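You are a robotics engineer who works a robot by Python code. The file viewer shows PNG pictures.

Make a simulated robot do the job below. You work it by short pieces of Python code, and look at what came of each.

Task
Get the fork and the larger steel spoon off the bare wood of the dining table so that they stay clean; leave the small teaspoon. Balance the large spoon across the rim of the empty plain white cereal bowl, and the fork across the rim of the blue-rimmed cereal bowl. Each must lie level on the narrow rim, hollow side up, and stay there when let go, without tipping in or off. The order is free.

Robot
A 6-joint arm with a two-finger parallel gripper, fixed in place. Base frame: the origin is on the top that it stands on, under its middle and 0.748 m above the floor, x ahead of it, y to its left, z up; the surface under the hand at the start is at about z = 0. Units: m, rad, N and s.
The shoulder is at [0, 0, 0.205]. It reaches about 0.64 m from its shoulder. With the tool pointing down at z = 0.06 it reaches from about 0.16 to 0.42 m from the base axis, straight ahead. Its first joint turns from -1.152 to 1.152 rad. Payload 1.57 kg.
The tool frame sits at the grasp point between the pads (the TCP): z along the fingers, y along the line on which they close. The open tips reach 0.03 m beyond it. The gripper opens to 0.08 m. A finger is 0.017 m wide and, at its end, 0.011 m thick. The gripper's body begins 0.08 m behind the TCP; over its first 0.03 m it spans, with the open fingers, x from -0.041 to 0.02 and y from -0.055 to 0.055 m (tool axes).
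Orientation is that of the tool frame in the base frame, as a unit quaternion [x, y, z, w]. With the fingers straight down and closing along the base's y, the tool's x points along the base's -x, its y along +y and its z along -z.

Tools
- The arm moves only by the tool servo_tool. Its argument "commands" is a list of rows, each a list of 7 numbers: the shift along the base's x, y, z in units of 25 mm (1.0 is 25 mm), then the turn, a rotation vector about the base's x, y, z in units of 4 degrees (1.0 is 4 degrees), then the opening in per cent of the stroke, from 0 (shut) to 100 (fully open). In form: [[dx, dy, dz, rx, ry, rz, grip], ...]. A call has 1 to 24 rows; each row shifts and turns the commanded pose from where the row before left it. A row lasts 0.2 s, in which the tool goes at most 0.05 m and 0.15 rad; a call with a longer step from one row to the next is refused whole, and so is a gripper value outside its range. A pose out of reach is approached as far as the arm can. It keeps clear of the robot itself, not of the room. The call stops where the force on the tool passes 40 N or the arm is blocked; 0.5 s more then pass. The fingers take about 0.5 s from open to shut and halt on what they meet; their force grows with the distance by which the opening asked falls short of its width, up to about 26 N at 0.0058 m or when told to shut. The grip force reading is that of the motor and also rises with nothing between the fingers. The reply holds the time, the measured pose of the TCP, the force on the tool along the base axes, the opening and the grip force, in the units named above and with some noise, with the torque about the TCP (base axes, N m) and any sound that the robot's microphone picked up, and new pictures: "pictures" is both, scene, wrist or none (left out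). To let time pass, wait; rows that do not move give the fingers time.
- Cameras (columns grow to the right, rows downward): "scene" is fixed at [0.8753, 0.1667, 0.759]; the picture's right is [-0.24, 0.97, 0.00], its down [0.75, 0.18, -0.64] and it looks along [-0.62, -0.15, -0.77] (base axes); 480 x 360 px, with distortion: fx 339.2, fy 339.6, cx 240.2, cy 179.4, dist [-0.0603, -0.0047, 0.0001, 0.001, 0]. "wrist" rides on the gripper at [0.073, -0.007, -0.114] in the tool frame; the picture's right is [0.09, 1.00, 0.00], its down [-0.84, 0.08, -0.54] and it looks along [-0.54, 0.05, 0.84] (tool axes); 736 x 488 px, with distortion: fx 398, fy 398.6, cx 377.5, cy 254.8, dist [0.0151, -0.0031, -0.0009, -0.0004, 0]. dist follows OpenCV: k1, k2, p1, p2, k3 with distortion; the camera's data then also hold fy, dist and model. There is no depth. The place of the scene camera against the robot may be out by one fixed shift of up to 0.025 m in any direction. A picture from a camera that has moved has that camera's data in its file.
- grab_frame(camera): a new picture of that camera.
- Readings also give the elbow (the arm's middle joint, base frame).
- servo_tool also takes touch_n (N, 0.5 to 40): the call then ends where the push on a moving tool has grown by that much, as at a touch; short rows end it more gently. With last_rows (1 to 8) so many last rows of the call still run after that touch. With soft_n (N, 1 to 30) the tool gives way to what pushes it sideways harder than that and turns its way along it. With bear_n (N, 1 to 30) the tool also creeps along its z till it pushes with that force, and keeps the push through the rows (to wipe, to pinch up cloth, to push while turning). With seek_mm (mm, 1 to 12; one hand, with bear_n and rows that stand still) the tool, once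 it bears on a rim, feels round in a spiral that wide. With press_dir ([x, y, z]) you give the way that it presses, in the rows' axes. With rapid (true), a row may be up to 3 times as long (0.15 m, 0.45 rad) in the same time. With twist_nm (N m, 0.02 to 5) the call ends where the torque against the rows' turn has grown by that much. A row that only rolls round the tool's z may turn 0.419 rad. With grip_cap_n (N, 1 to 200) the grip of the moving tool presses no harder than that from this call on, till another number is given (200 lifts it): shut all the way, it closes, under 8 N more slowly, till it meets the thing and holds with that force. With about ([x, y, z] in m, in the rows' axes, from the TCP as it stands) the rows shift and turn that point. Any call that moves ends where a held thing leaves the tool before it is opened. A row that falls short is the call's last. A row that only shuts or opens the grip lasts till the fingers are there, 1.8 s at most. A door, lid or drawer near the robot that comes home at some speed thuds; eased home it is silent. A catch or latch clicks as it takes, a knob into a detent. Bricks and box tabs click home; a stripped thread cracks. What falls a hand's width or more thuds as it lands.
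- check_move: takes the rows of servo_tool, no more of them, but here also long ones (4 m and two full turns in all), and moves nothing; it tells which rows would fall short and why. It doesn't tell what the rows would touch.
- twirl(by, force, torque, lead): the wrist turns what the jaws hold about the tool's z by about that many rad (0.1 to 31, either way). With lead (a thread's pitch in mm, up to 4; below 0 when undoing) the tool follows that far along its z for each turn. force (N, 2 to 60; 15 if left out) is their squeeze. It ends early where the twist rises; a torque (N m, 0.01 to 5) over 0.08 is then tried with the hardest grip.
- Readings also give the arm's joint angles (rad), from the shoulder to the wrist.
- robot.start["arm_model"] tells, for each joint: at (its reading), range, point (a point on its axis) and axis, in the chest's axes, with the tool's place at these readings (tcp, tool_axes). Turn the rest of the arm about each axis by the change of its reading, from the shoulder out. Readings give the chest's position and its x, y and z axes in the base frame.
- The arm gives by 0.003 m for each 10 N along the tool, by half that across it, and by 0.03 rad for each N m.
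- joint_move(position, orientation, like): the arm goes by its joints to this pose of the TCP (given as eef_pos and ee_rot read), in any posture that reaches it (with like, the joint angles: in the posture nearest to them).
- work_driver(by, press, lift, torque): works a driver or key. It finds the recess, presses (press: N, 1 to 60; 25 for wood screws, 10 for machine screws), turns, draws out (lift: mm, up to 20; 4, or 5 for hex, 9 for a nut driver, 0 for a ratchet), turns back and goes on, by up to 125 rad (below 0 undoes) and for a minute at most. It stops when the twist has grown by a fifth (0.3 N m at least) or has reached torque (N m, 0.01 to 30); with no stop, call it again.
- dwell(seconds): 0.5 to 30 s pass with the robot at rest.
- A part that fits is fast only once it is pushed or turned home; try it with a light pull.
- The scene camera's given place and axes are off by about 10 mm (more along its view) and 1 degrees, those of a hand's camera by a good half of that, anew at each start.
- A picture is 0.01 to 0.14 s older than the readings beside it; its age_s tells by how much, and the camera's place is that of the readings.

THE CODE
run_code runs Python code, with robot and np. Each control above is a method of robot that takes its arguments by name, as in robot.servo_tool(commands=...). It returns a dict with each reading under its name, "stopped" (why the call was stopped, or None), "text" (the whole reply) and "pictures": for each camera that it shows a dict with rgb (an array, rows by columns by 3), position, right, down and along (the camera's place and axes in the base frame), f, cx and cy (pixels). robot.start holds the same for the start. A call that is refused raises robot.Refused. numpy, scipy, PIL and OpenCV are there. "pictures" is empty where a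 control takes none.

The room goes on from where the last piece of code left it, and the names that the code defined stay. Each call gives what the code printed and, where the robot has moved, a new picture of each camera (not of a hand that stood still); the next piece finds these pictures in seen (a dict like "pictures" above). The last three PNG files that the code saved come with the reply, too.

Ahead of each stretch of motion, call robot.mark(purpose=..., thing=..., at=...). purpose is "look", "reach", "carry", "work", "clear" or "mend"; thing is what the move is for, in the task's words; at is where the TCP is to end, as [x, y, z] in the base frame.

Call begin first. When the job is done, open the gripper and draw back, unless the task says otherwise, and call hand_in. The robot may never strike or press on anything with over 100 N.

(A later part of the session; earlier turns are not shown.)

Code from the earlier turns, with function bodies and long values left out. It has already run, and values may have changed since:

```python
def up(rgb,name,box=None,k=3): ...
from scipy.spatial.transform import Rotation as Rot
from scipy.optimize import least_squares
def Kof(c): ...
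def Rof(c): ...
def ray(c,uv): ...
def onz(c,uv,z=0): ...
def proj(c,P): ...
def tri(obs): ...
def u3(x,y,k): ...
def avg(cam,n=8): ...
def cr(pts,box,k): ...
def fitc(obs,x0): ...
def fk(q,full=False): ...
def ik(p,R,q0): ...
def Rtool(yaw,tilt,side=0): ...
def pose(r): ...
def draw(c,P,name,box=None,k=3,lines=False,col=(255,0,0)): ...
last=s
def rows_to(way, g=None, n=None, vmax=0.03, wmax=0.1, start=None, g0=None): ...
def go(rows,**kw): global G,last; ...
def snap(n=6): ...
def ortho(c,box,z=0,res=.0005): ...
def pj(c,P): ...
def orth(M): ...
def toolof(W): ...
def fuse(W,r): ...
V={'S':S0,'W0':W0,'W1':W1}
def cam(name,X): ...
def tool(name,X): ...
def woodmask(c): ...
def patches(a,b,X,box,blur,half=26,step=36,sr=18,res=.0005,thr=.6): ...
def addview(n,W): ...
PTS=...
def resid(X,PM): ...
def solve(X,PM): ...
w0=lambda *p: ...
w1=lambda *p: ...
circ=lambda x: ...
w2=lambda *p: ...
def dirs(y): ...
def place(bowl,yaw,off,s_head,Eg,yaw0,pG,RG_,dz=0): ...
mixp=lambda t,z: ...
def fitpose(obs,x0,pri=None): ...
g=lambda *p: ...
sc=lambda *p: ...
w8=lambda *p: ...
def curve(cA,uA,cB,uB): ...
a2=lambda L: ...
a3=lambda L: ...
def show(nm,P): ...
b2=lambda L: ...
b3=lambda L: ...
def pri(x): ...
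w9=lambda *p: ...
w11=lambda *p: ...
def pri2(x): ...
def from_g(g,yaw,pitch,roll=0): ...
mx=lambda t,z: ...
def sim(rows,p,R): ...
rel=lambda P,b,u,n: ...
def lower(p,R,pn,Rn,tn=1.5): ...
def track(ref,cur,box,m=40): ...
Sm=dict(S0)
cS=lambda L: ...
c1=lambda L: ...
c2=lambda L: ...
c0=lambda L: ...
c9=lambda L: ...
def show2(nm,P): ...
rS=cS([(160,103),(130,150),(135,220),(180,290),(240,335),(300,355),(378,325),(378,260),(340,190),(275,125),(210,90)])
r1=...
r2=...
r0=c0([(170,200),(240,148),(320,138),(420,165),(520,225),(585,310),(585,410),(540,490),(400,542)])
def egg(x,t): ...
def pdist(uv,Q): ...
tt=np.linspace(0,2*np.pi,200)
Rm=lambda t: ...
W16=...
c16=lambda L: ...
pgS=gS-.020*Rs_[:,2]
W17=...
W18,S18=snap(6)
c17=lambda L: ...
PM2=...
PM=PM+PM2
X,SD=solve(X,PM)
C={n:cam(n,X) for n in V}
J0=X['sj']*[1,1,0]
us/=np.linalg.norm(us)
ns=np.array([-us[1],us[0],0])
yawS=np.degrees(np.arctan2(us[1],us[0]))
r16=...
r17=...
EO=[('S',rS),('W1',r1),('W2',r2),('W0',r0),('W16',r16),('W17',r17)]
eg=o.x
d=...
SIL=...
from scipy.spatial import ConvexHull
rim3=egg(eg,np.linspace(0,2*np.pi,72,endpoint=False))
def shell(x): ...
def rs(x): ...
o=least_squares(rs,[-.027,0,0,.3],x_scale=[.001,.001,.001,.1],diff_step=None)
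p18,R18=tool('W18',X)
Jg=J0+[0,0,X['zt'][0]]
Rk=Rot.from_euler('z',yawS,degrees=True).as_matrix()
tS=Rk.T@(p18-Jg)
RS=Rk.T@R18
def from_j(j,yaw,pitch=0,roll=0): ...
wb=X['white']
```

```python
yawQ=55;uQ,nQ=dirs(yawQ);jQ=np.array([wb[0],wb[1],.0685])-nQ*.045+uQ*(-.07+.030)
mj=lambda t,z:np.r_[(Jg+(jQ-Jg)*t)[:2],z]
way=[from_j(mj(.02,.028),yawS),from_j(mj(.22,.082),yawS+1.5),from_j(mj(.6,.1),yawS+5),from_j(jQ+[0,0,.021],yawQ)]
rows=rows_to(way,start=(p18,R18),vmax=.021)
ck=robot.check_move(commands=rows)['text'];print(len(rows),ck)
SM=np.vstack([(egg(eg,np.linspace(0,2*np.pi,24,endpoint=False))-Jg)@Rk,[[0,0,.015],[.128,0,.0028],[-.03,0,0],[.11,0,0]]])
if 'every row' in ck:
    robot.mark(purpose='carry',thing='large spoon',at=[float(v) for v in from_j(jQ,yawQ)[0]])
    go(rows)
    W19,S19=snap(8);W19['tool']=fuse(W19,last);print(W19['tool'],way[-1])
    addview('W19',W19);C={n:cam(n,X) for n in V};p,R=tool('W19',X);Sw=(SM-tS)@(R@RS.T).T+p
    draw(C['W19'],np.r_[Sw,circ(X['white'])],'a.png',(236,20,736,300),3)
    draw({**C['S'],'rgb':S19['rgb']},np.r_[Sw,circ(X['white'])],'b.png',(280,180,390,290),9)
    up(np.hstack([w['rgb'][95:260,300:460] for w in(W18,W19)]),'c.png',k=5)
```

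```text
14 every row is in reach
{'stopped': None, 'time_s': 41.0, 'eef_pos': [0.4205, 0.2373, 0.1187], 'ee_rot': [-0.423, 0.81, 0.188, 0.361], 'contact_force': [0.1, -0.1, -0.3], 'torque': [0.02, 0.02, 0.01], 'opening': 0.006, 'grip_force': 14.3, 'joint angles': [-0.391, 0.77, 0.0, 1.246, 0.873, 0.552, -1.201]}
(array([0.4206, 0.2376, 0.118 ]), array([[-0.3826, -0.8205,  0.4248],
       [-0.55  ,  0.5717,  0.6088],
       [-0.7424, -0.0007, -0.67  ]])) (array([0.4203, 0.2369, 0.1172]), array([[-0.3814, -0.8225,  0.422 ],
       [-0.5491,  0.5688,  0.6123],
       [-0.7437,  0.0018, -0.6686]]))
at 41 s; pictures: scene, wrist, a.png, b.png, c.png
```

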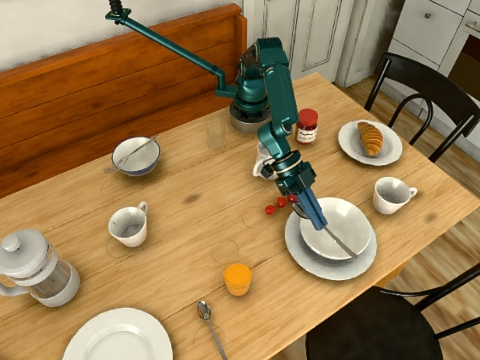

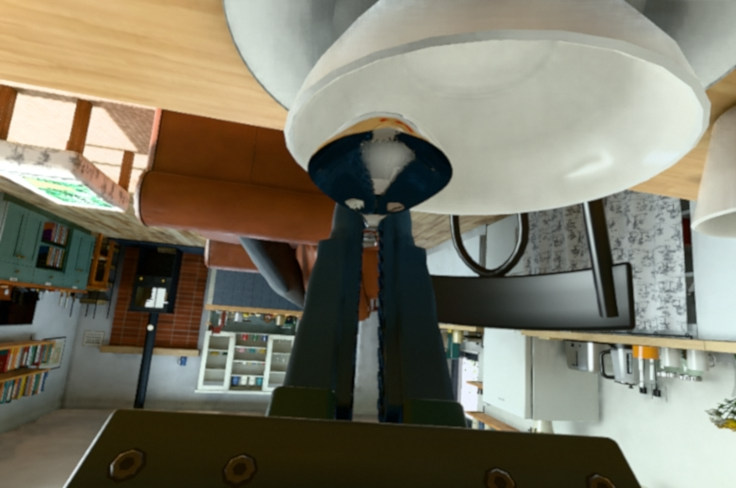

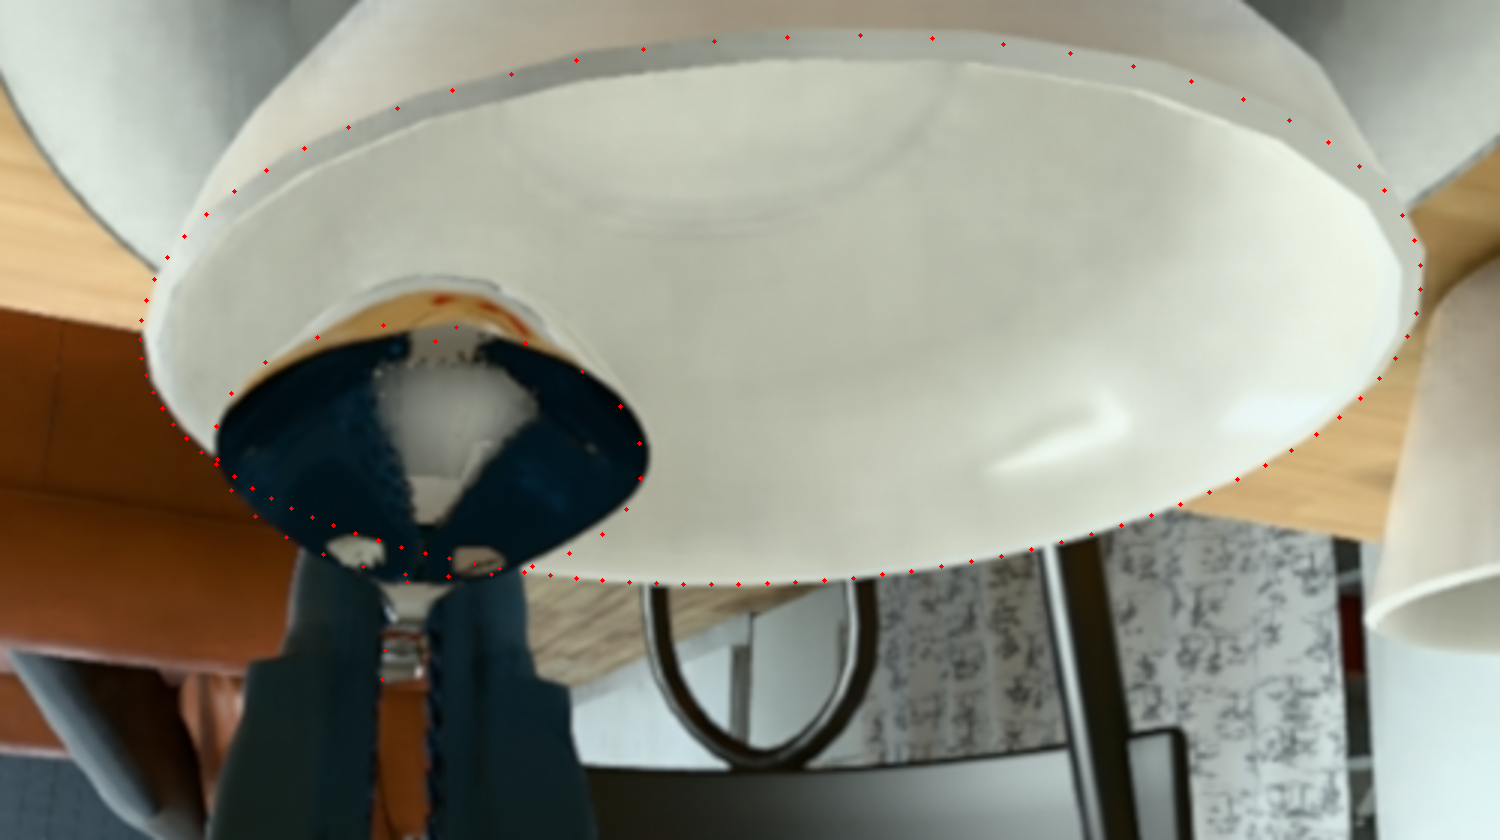

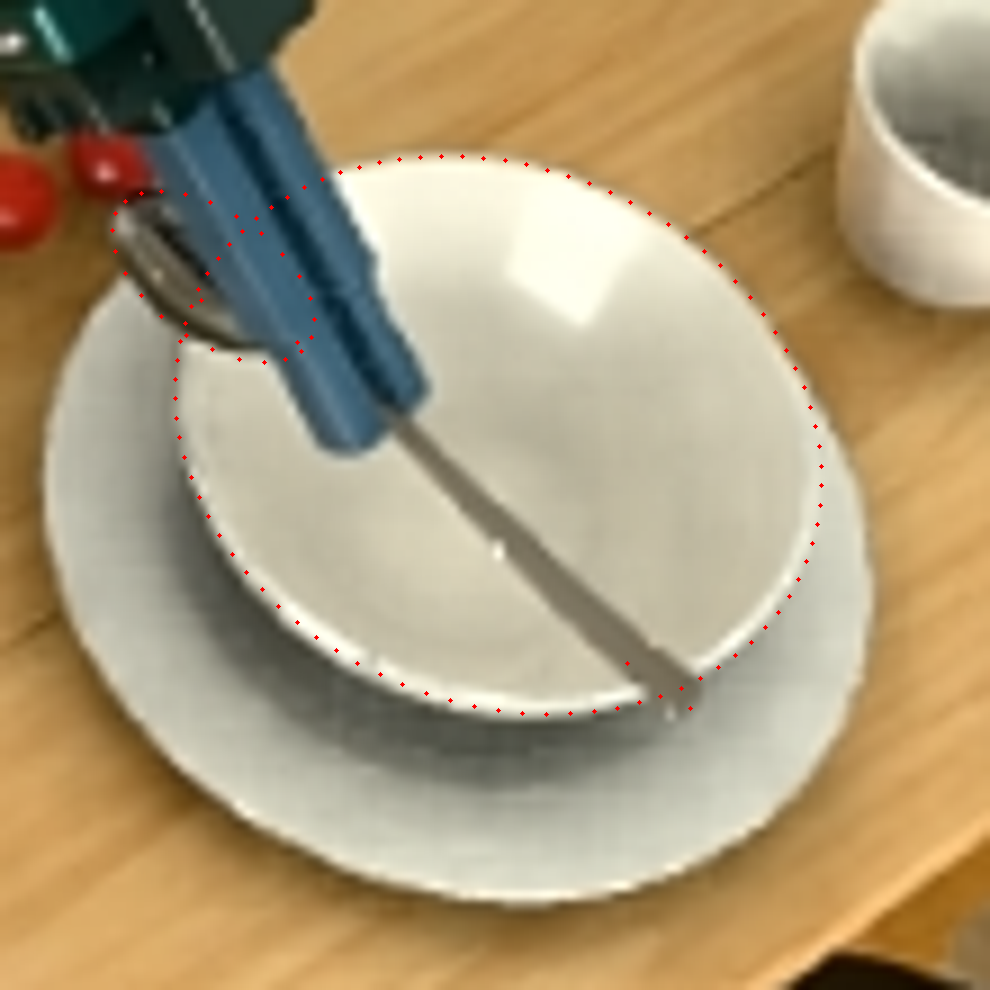

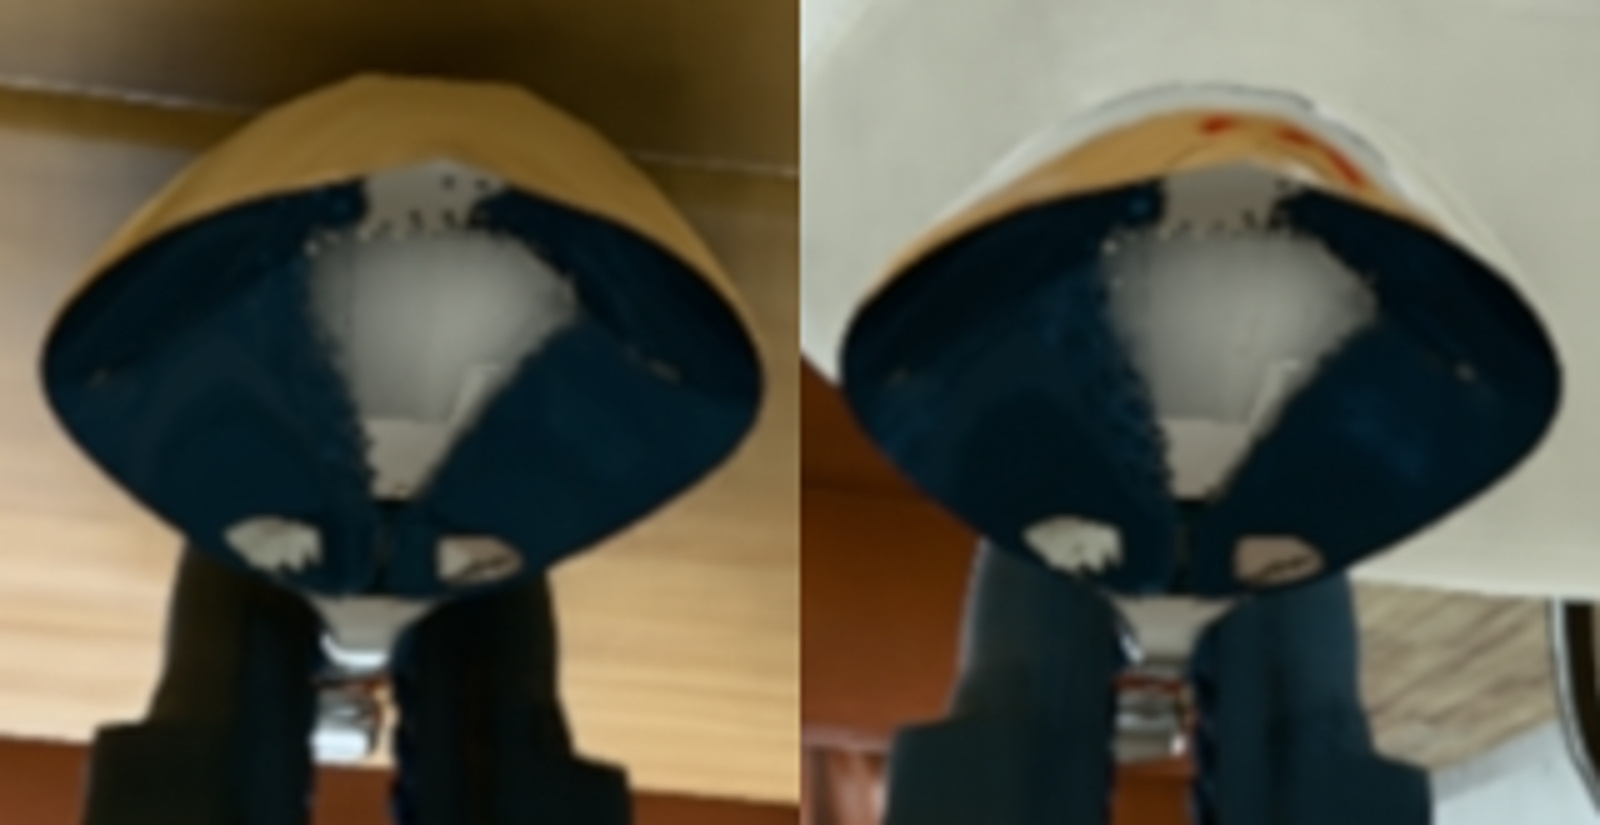

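```python
CO=[('W19',cr([(165,320),(190,262),(230,222),(300,175),(400,131),(500,100),(600,77),(700,66),(800,60),(950,61),(1050,75),(1140,91),(1280,141),(1365,202),(1400,265),(560,576),(700,585),(850,579),(1000,557),(1130,522),(1240,475)],(236,20),3)),
    ('W16',cr([(200,352),(300,322),(420,292),(650,259),(850,238),(1050,220),(1300,207),(1550,197),(300,476),(480,507),(700,528),(900,541),(1200,552),(1500,558)],(510,220),7)),
    ('W18',cr([(215,268),(350,308),(550,357),(800,413),(1050,461),(1250,496),(1420,523)],(530,340),7))]
tt2=np.linspace(0,2*np.pi,240);circ2=lambda x:np.c_[x[0]+x[3]*np.cos(tt2),x[1]+x[3]*np.sin(tt2),np.full(240,x[2])]
def rc(x):
    r=[]
    for n,uv in CO:
        Q=pj(C[n],circ2(x));Q=Q[Q[:,0]>-5000];h=ConvexHull(Q).equations;r.append((uv@h[:,:2].T+h[:,2]).max(1))
    return np.concatenate(r)
o=least_squares(rc,[wb[0],wb[1],.0685,.0825],x_scale=.001);cb=o.x;print(cb,np.std(o.fun),np.sqrt(np.diag(np.linalg.inv(o.jac.T@o.jac))),wb)
print(o.fun.round(1))
print(rel(Sw[-4:],cb,uQ,nQ),np.linalg.norm(Sw[-4:,:2]-cb[:2],axis=1))
draw(C['W19'],circ(cb),'a.png',(266,20,736,240),3)
draw({**C['S'],'rgb':Sm['rgb']},circ(cb),'b.png',(280,180,390,290),9)
```

```text
[0.4032 0.2899 0.0679 0.0829] 0.5347599869194741 [0.0002 0.0004 0.0001 0.0003] [0.404  0.2906 0.0668 0.0853]
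[-1.5  0.  -0.1 -0.  -0.2 -0.1  0.5 -0.3 -0.4  0.2 -0.7  0.   0.2  0.3 -0.1 -0.1  0.1  0.2  0.2 -0.  -0.6 -0.3  0.   1.   1.1  1.1  1.3  0.8  0.4
  0.1  0.6  0.5  0.4  0.  -0.2  0.8  0.6  0.5  0.8  0.7  0.4 -0.1]
[[-0.0383 -0.0452  0.1053]
 [ 0.0897 -0.0457  0.0928]
 [-0.0683 -0.0451  0.0903]
 [ 0.0717 -0.0456  0.0901]] [0.0592 0.1007 0.0819 0.085 ]
at 41 s; pictures: a.png, b.png
```

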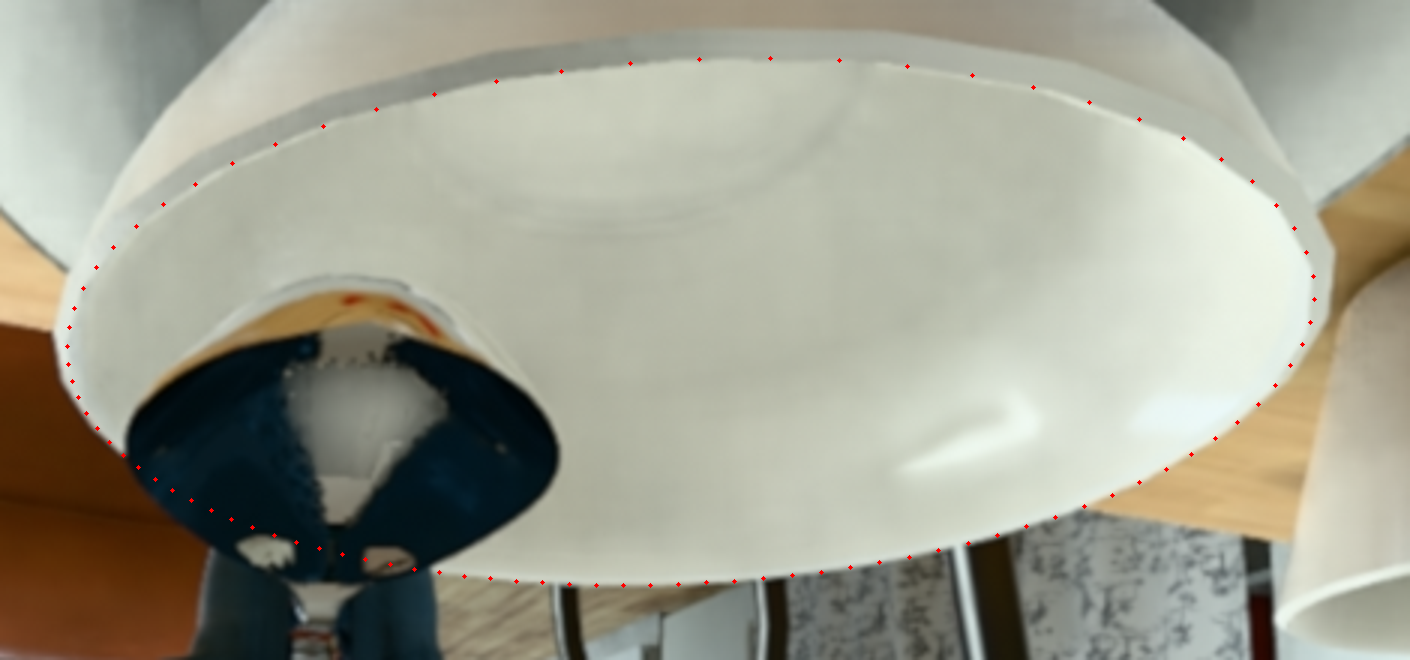

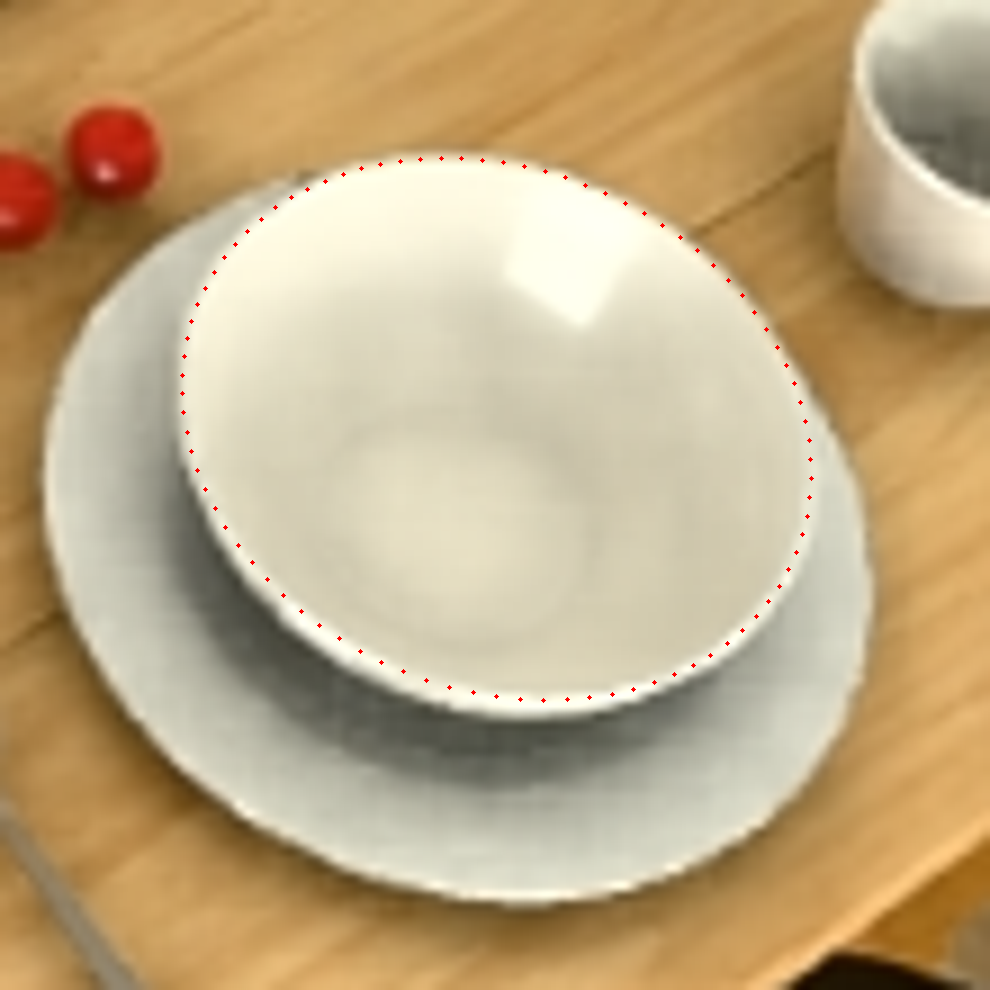

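```python
p,R=tool('W19',X)
pn=p-uQ*.0018-nQ*.0004+[0,0,-.0232]
lower(p,R,pn,R)
W20,S20=snap(6);W20['tool']=fuse(W20,last);print(W20['tool'][0],pn)
addview('W20',W20);C={n:cam(n,X) for n in V};p,R=tool('W20',X);Sw=(SM-tS)@(R@RS.T).T+p
print(rel(Sw[-4:],cb,uQ,nQ),np.linalg.norm(Sw[-4:,:2]-cb[:2],axis=1))
draw(C['W20'],np.r_[Sw,circ(cb)],'a.png',(236,20,736,300),3)
draw({**C['S'],'rgb':S20['rgb']},np.r_[Sw,circ(cb)],'b.png',(280,180,390,290),9)
up(np.hstack([w['rgb'][95:260,300:460] for w in(W19,W20)]),'c.png',k=5)
```

```text
{'stopped': None, 'time_s': 42.9, 'eef_pos': [0.4196, 0.2363, 0.0966], 'ee_rot': [-0.423, 0.81, 0.188, 0.361], 'contact_force': [0.1, -0.6, -0.1], 'torque': [0.01, -0.01, -0.02], 'opening': 0.006, 'grip_force': 14.6, 'joint angles': [-0.375, 0.815, 0.0, 1.271, 0.974, 0.518, -1.326]}
[0.4196 0.2354 0.0961] [0.4199 0.2359 0.0948]
[[-0.0406 -0.0456  0.0835]
 [ 0.0873 -0.0462  0.071 ]
 [-0.0707 -0.0455  0.0685]
 [ 0.0693 -0.0462  0.0683]] [0.0611 0.0988 0.084  0.0833]
at 43 s; pictures: scene, wrist, a.png, b.png, c.png
```

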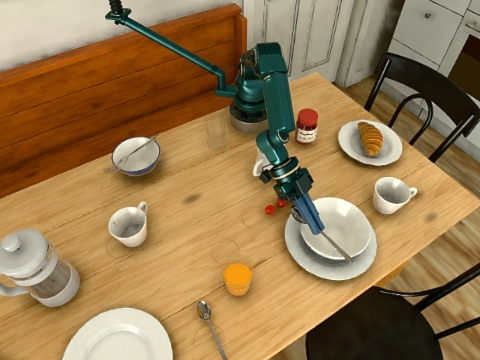

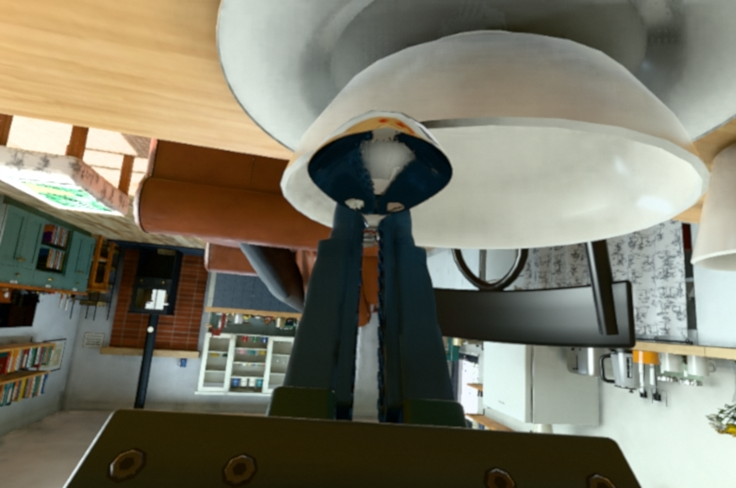

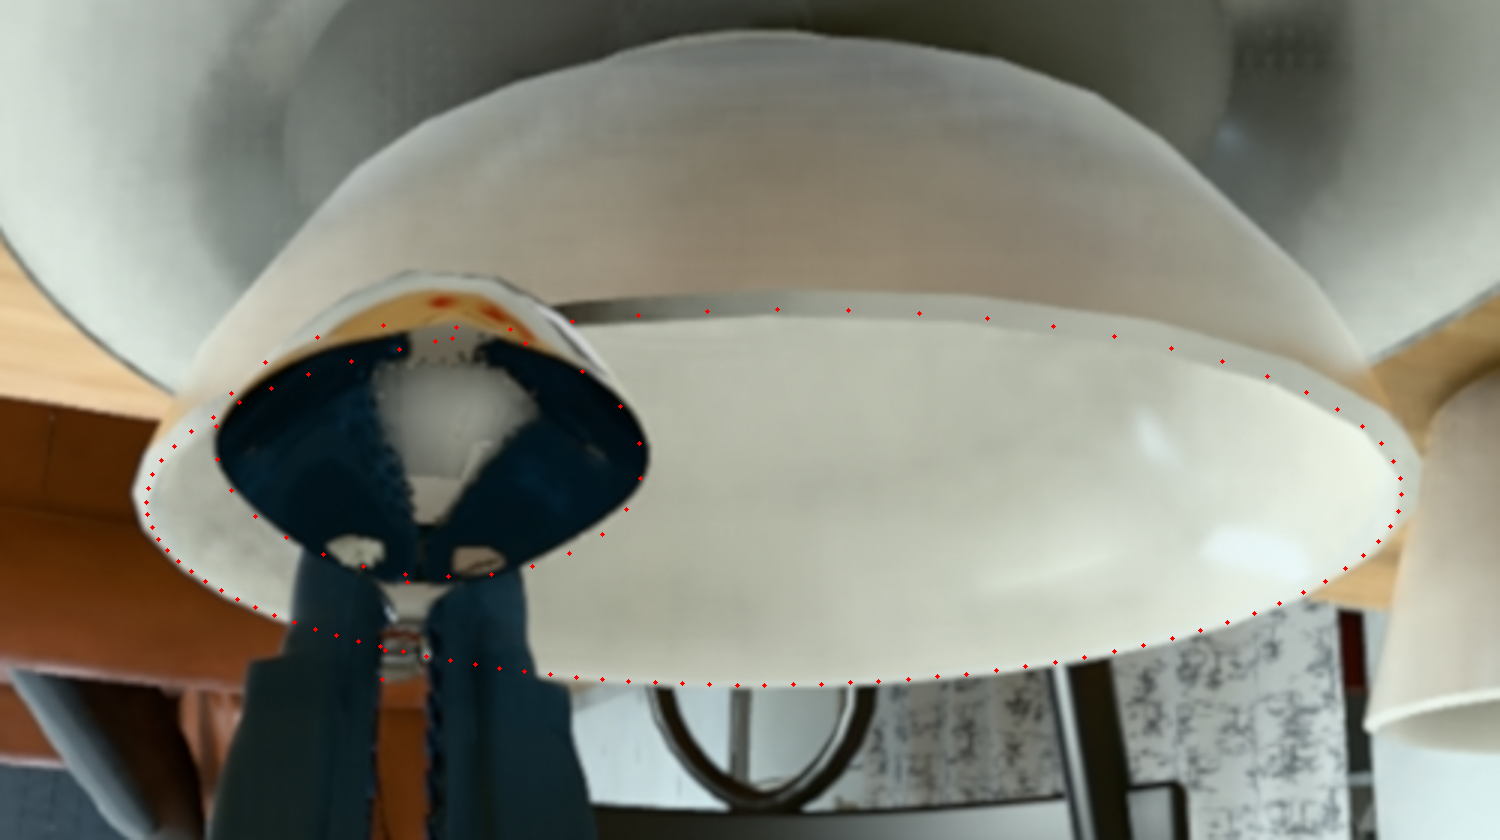

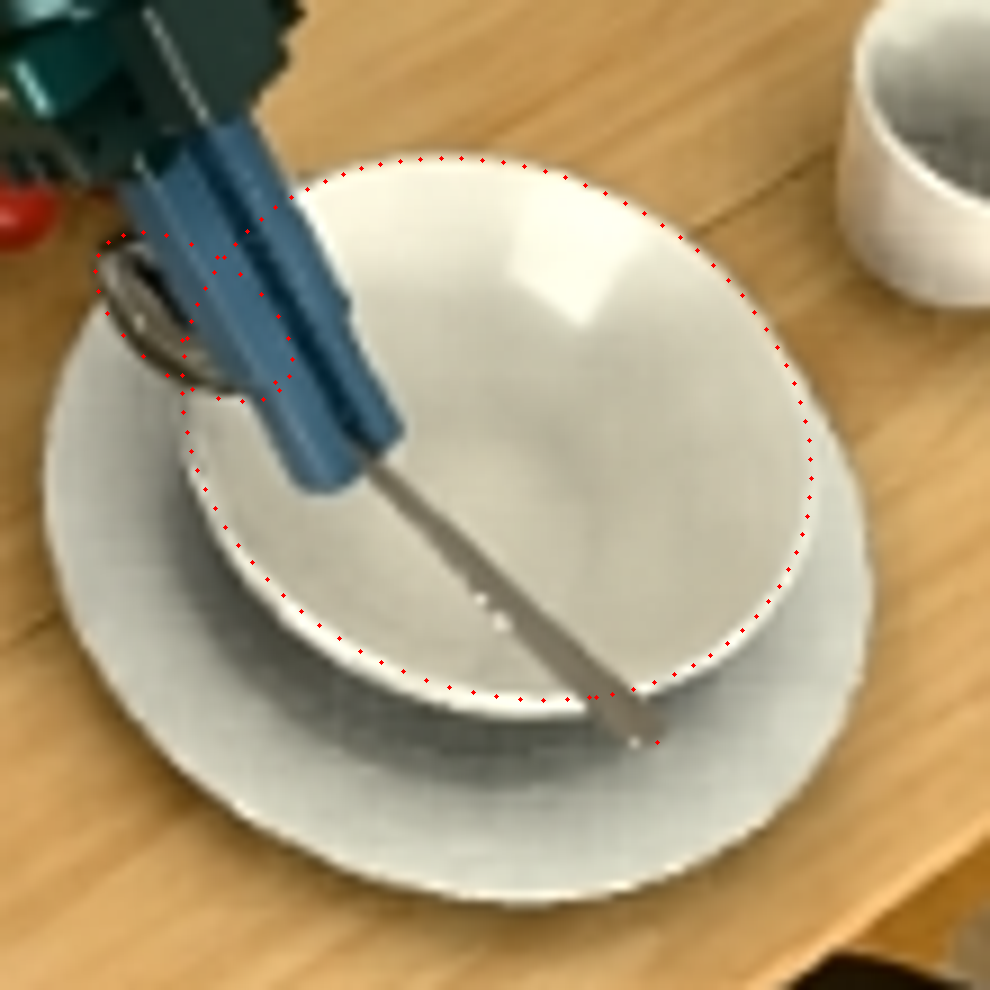

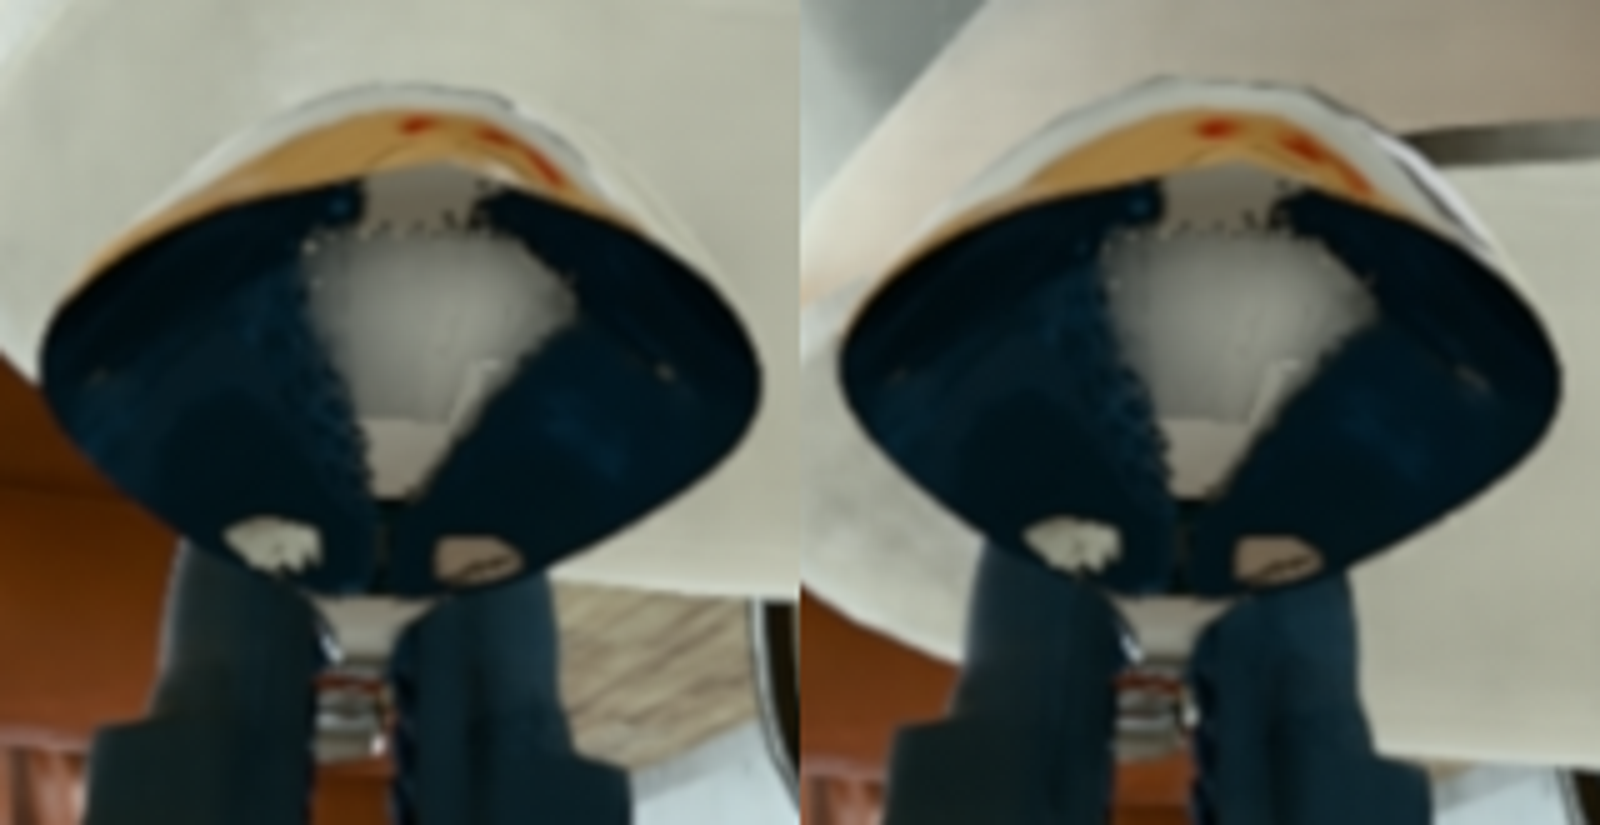

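```python
go([[0,0,-.0006/.025,0,0,0,0.]]*4,touch_n=1.2)
W21,S21=snap(4);W21['tool']=fuse(W21,last);print(W21['tool'][0])
up(np.hstack([w['rgb'][95:260,270:480] for w in(W20,W21)]),'c.png',k=4)
```

```text
{'stopped': "stopped in row 2: the force on the tool changed by as much as was asked; the commanded pose now lies on the row's line, as far along as the tool got", 'time_s': 43.9, 'eef_pos': [0.4198, 0.2365, 0.0963], 'ee_rot': [-0.423, 0.81, 0.188, 0.361], 'contact_force': [0.3, -0.2, 1.6], 'torque': [0.07, -0.06, 0.0], 'opening': 0.006, 'grip_force': 13.9, 'joint angles': [-0.375, 0.817, 0.0, 1.269, 0.979, 0.518, -1.33]}
[0.4198 0.2359 0.096 ]
at 44 s; pictures: scene, wrist, c.png
```

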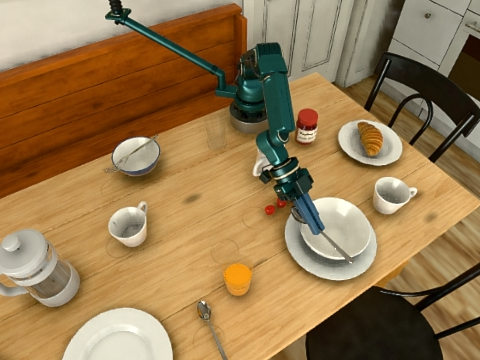

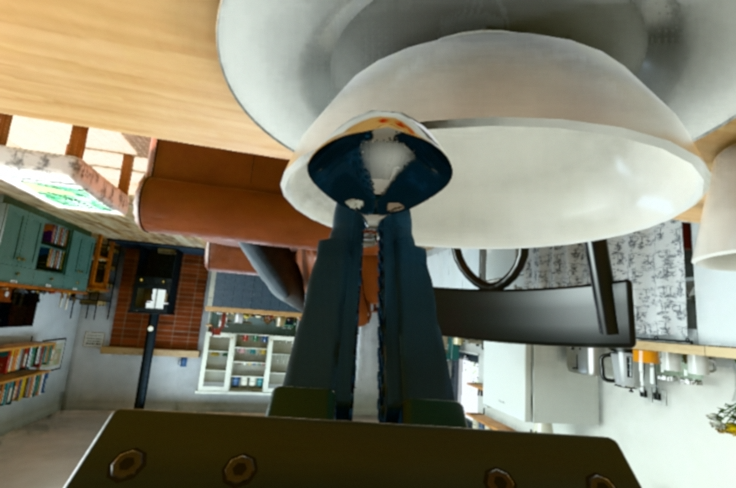

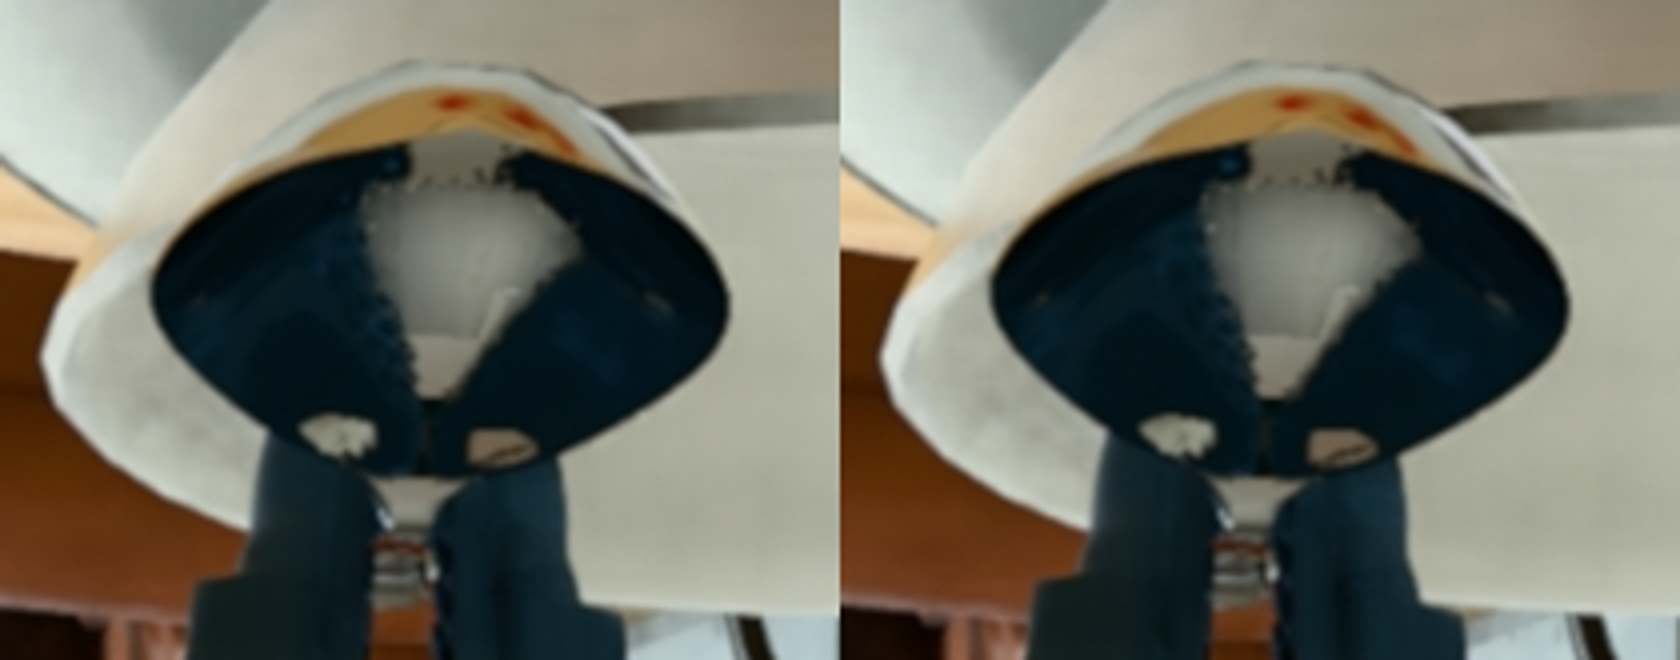

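```python
robot.mark(purpose='clear',thing='large spoon',at=[float(v) for v in W21['tool'][0]])
go([[0,0,0,0,0,0,16.],[0,0,0,0,0,0,30.]],pictures='wrist')
fr=[last['pictures']['wrist']['rgb']];slid=False
for i in range(8):
    t=track(W21['rgb'],fr[-1],(305,105,455,150));print(t)
    if np.hypot(t[0],t[1])>22 and t[2]>.4:
        slid=True;robot.mark(purpose='mend',thing='large spoon',at=[float(v) for v in W21['tool'][0]]);go([[0,0,0,0,0,0,0.]],grip_cap_n=200);break
    fr.append(robot.grab_frame(camera='wrist')['pictures']['wrist']['rgb'])
print('slid',slid)
up(np.hstack([f[70:270,285:475] for f in (W21['rgb'],fr[0],fr[-1])]),'a.png',k=3)
```

```text
{'stopped': None, 'time_s': 44.6, 'eef_pos': [0.4198, 0.2366, 0.0963], 'ee_rot': [-0.423, 0.81, 0.188, 0.361], 'contact_force': [-1.1, 0.1, -0.2], 'torque': [-0.03, 0.01, 0.0], 'opening': 0.0245, 'grip_force': 0.0, 'joint angles': [-0.375, 0.817, 0.0, 1.269, 0.979, 0.518, -1.332]}
(-38, -6, 0.64)
{'stopped': None, 'time_s': 45.2, 'eef_pos': [0.4199, 0.2365, 0.0964], 'ee_rot': [-0.423, 0.81, 0.188, 0.361], 'contact_force': [0.2, -0.1, 0.7], 'torque': [0.03, -0.03, -0.01], 'opening': 0.0055, 'grip_force': 26.2, 'joint angles': [-0.375, 0.817, 0.0, 1.269, 0.979, 0.517, -1.332]}
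slid True
at 45 s; pictures: scene, wrist, a.png
```

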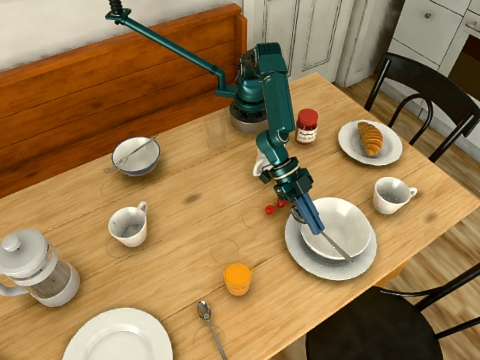

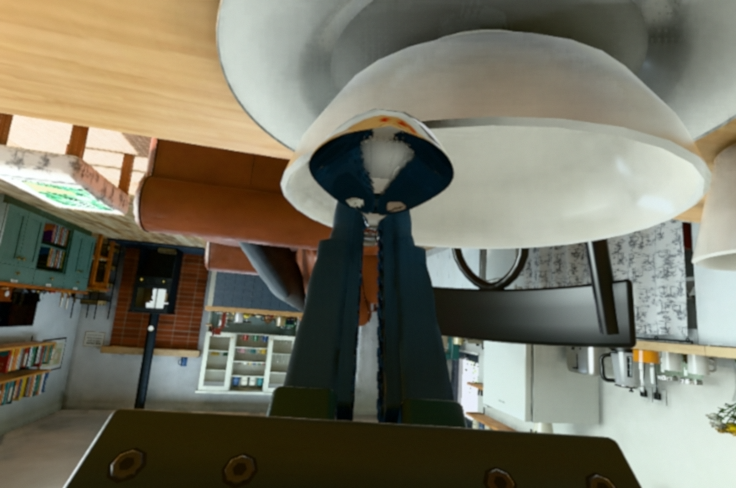

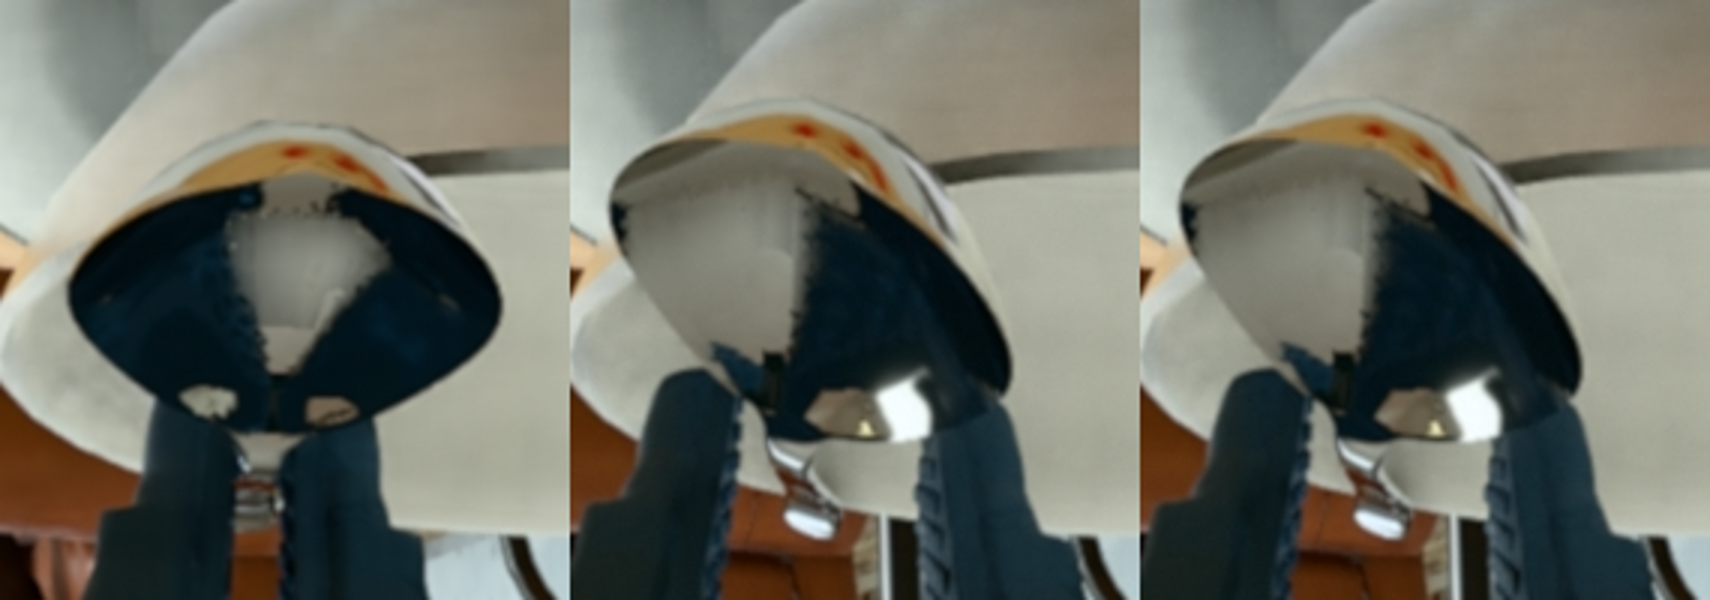

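```python
W22,S22=snap(6);W22['tool']=fuse(W22,last)
roll_fr=fr[0]
up(W21['rgb'],'a.png',(285,95,465,255),7);up(roll_fr,'b.png',(285,95,465,255),7);up(W22['rgb'],'c.png',(285,95,465,255),7)
```

```text
at 45 s; pictures: a.png, b.png, c.png
```

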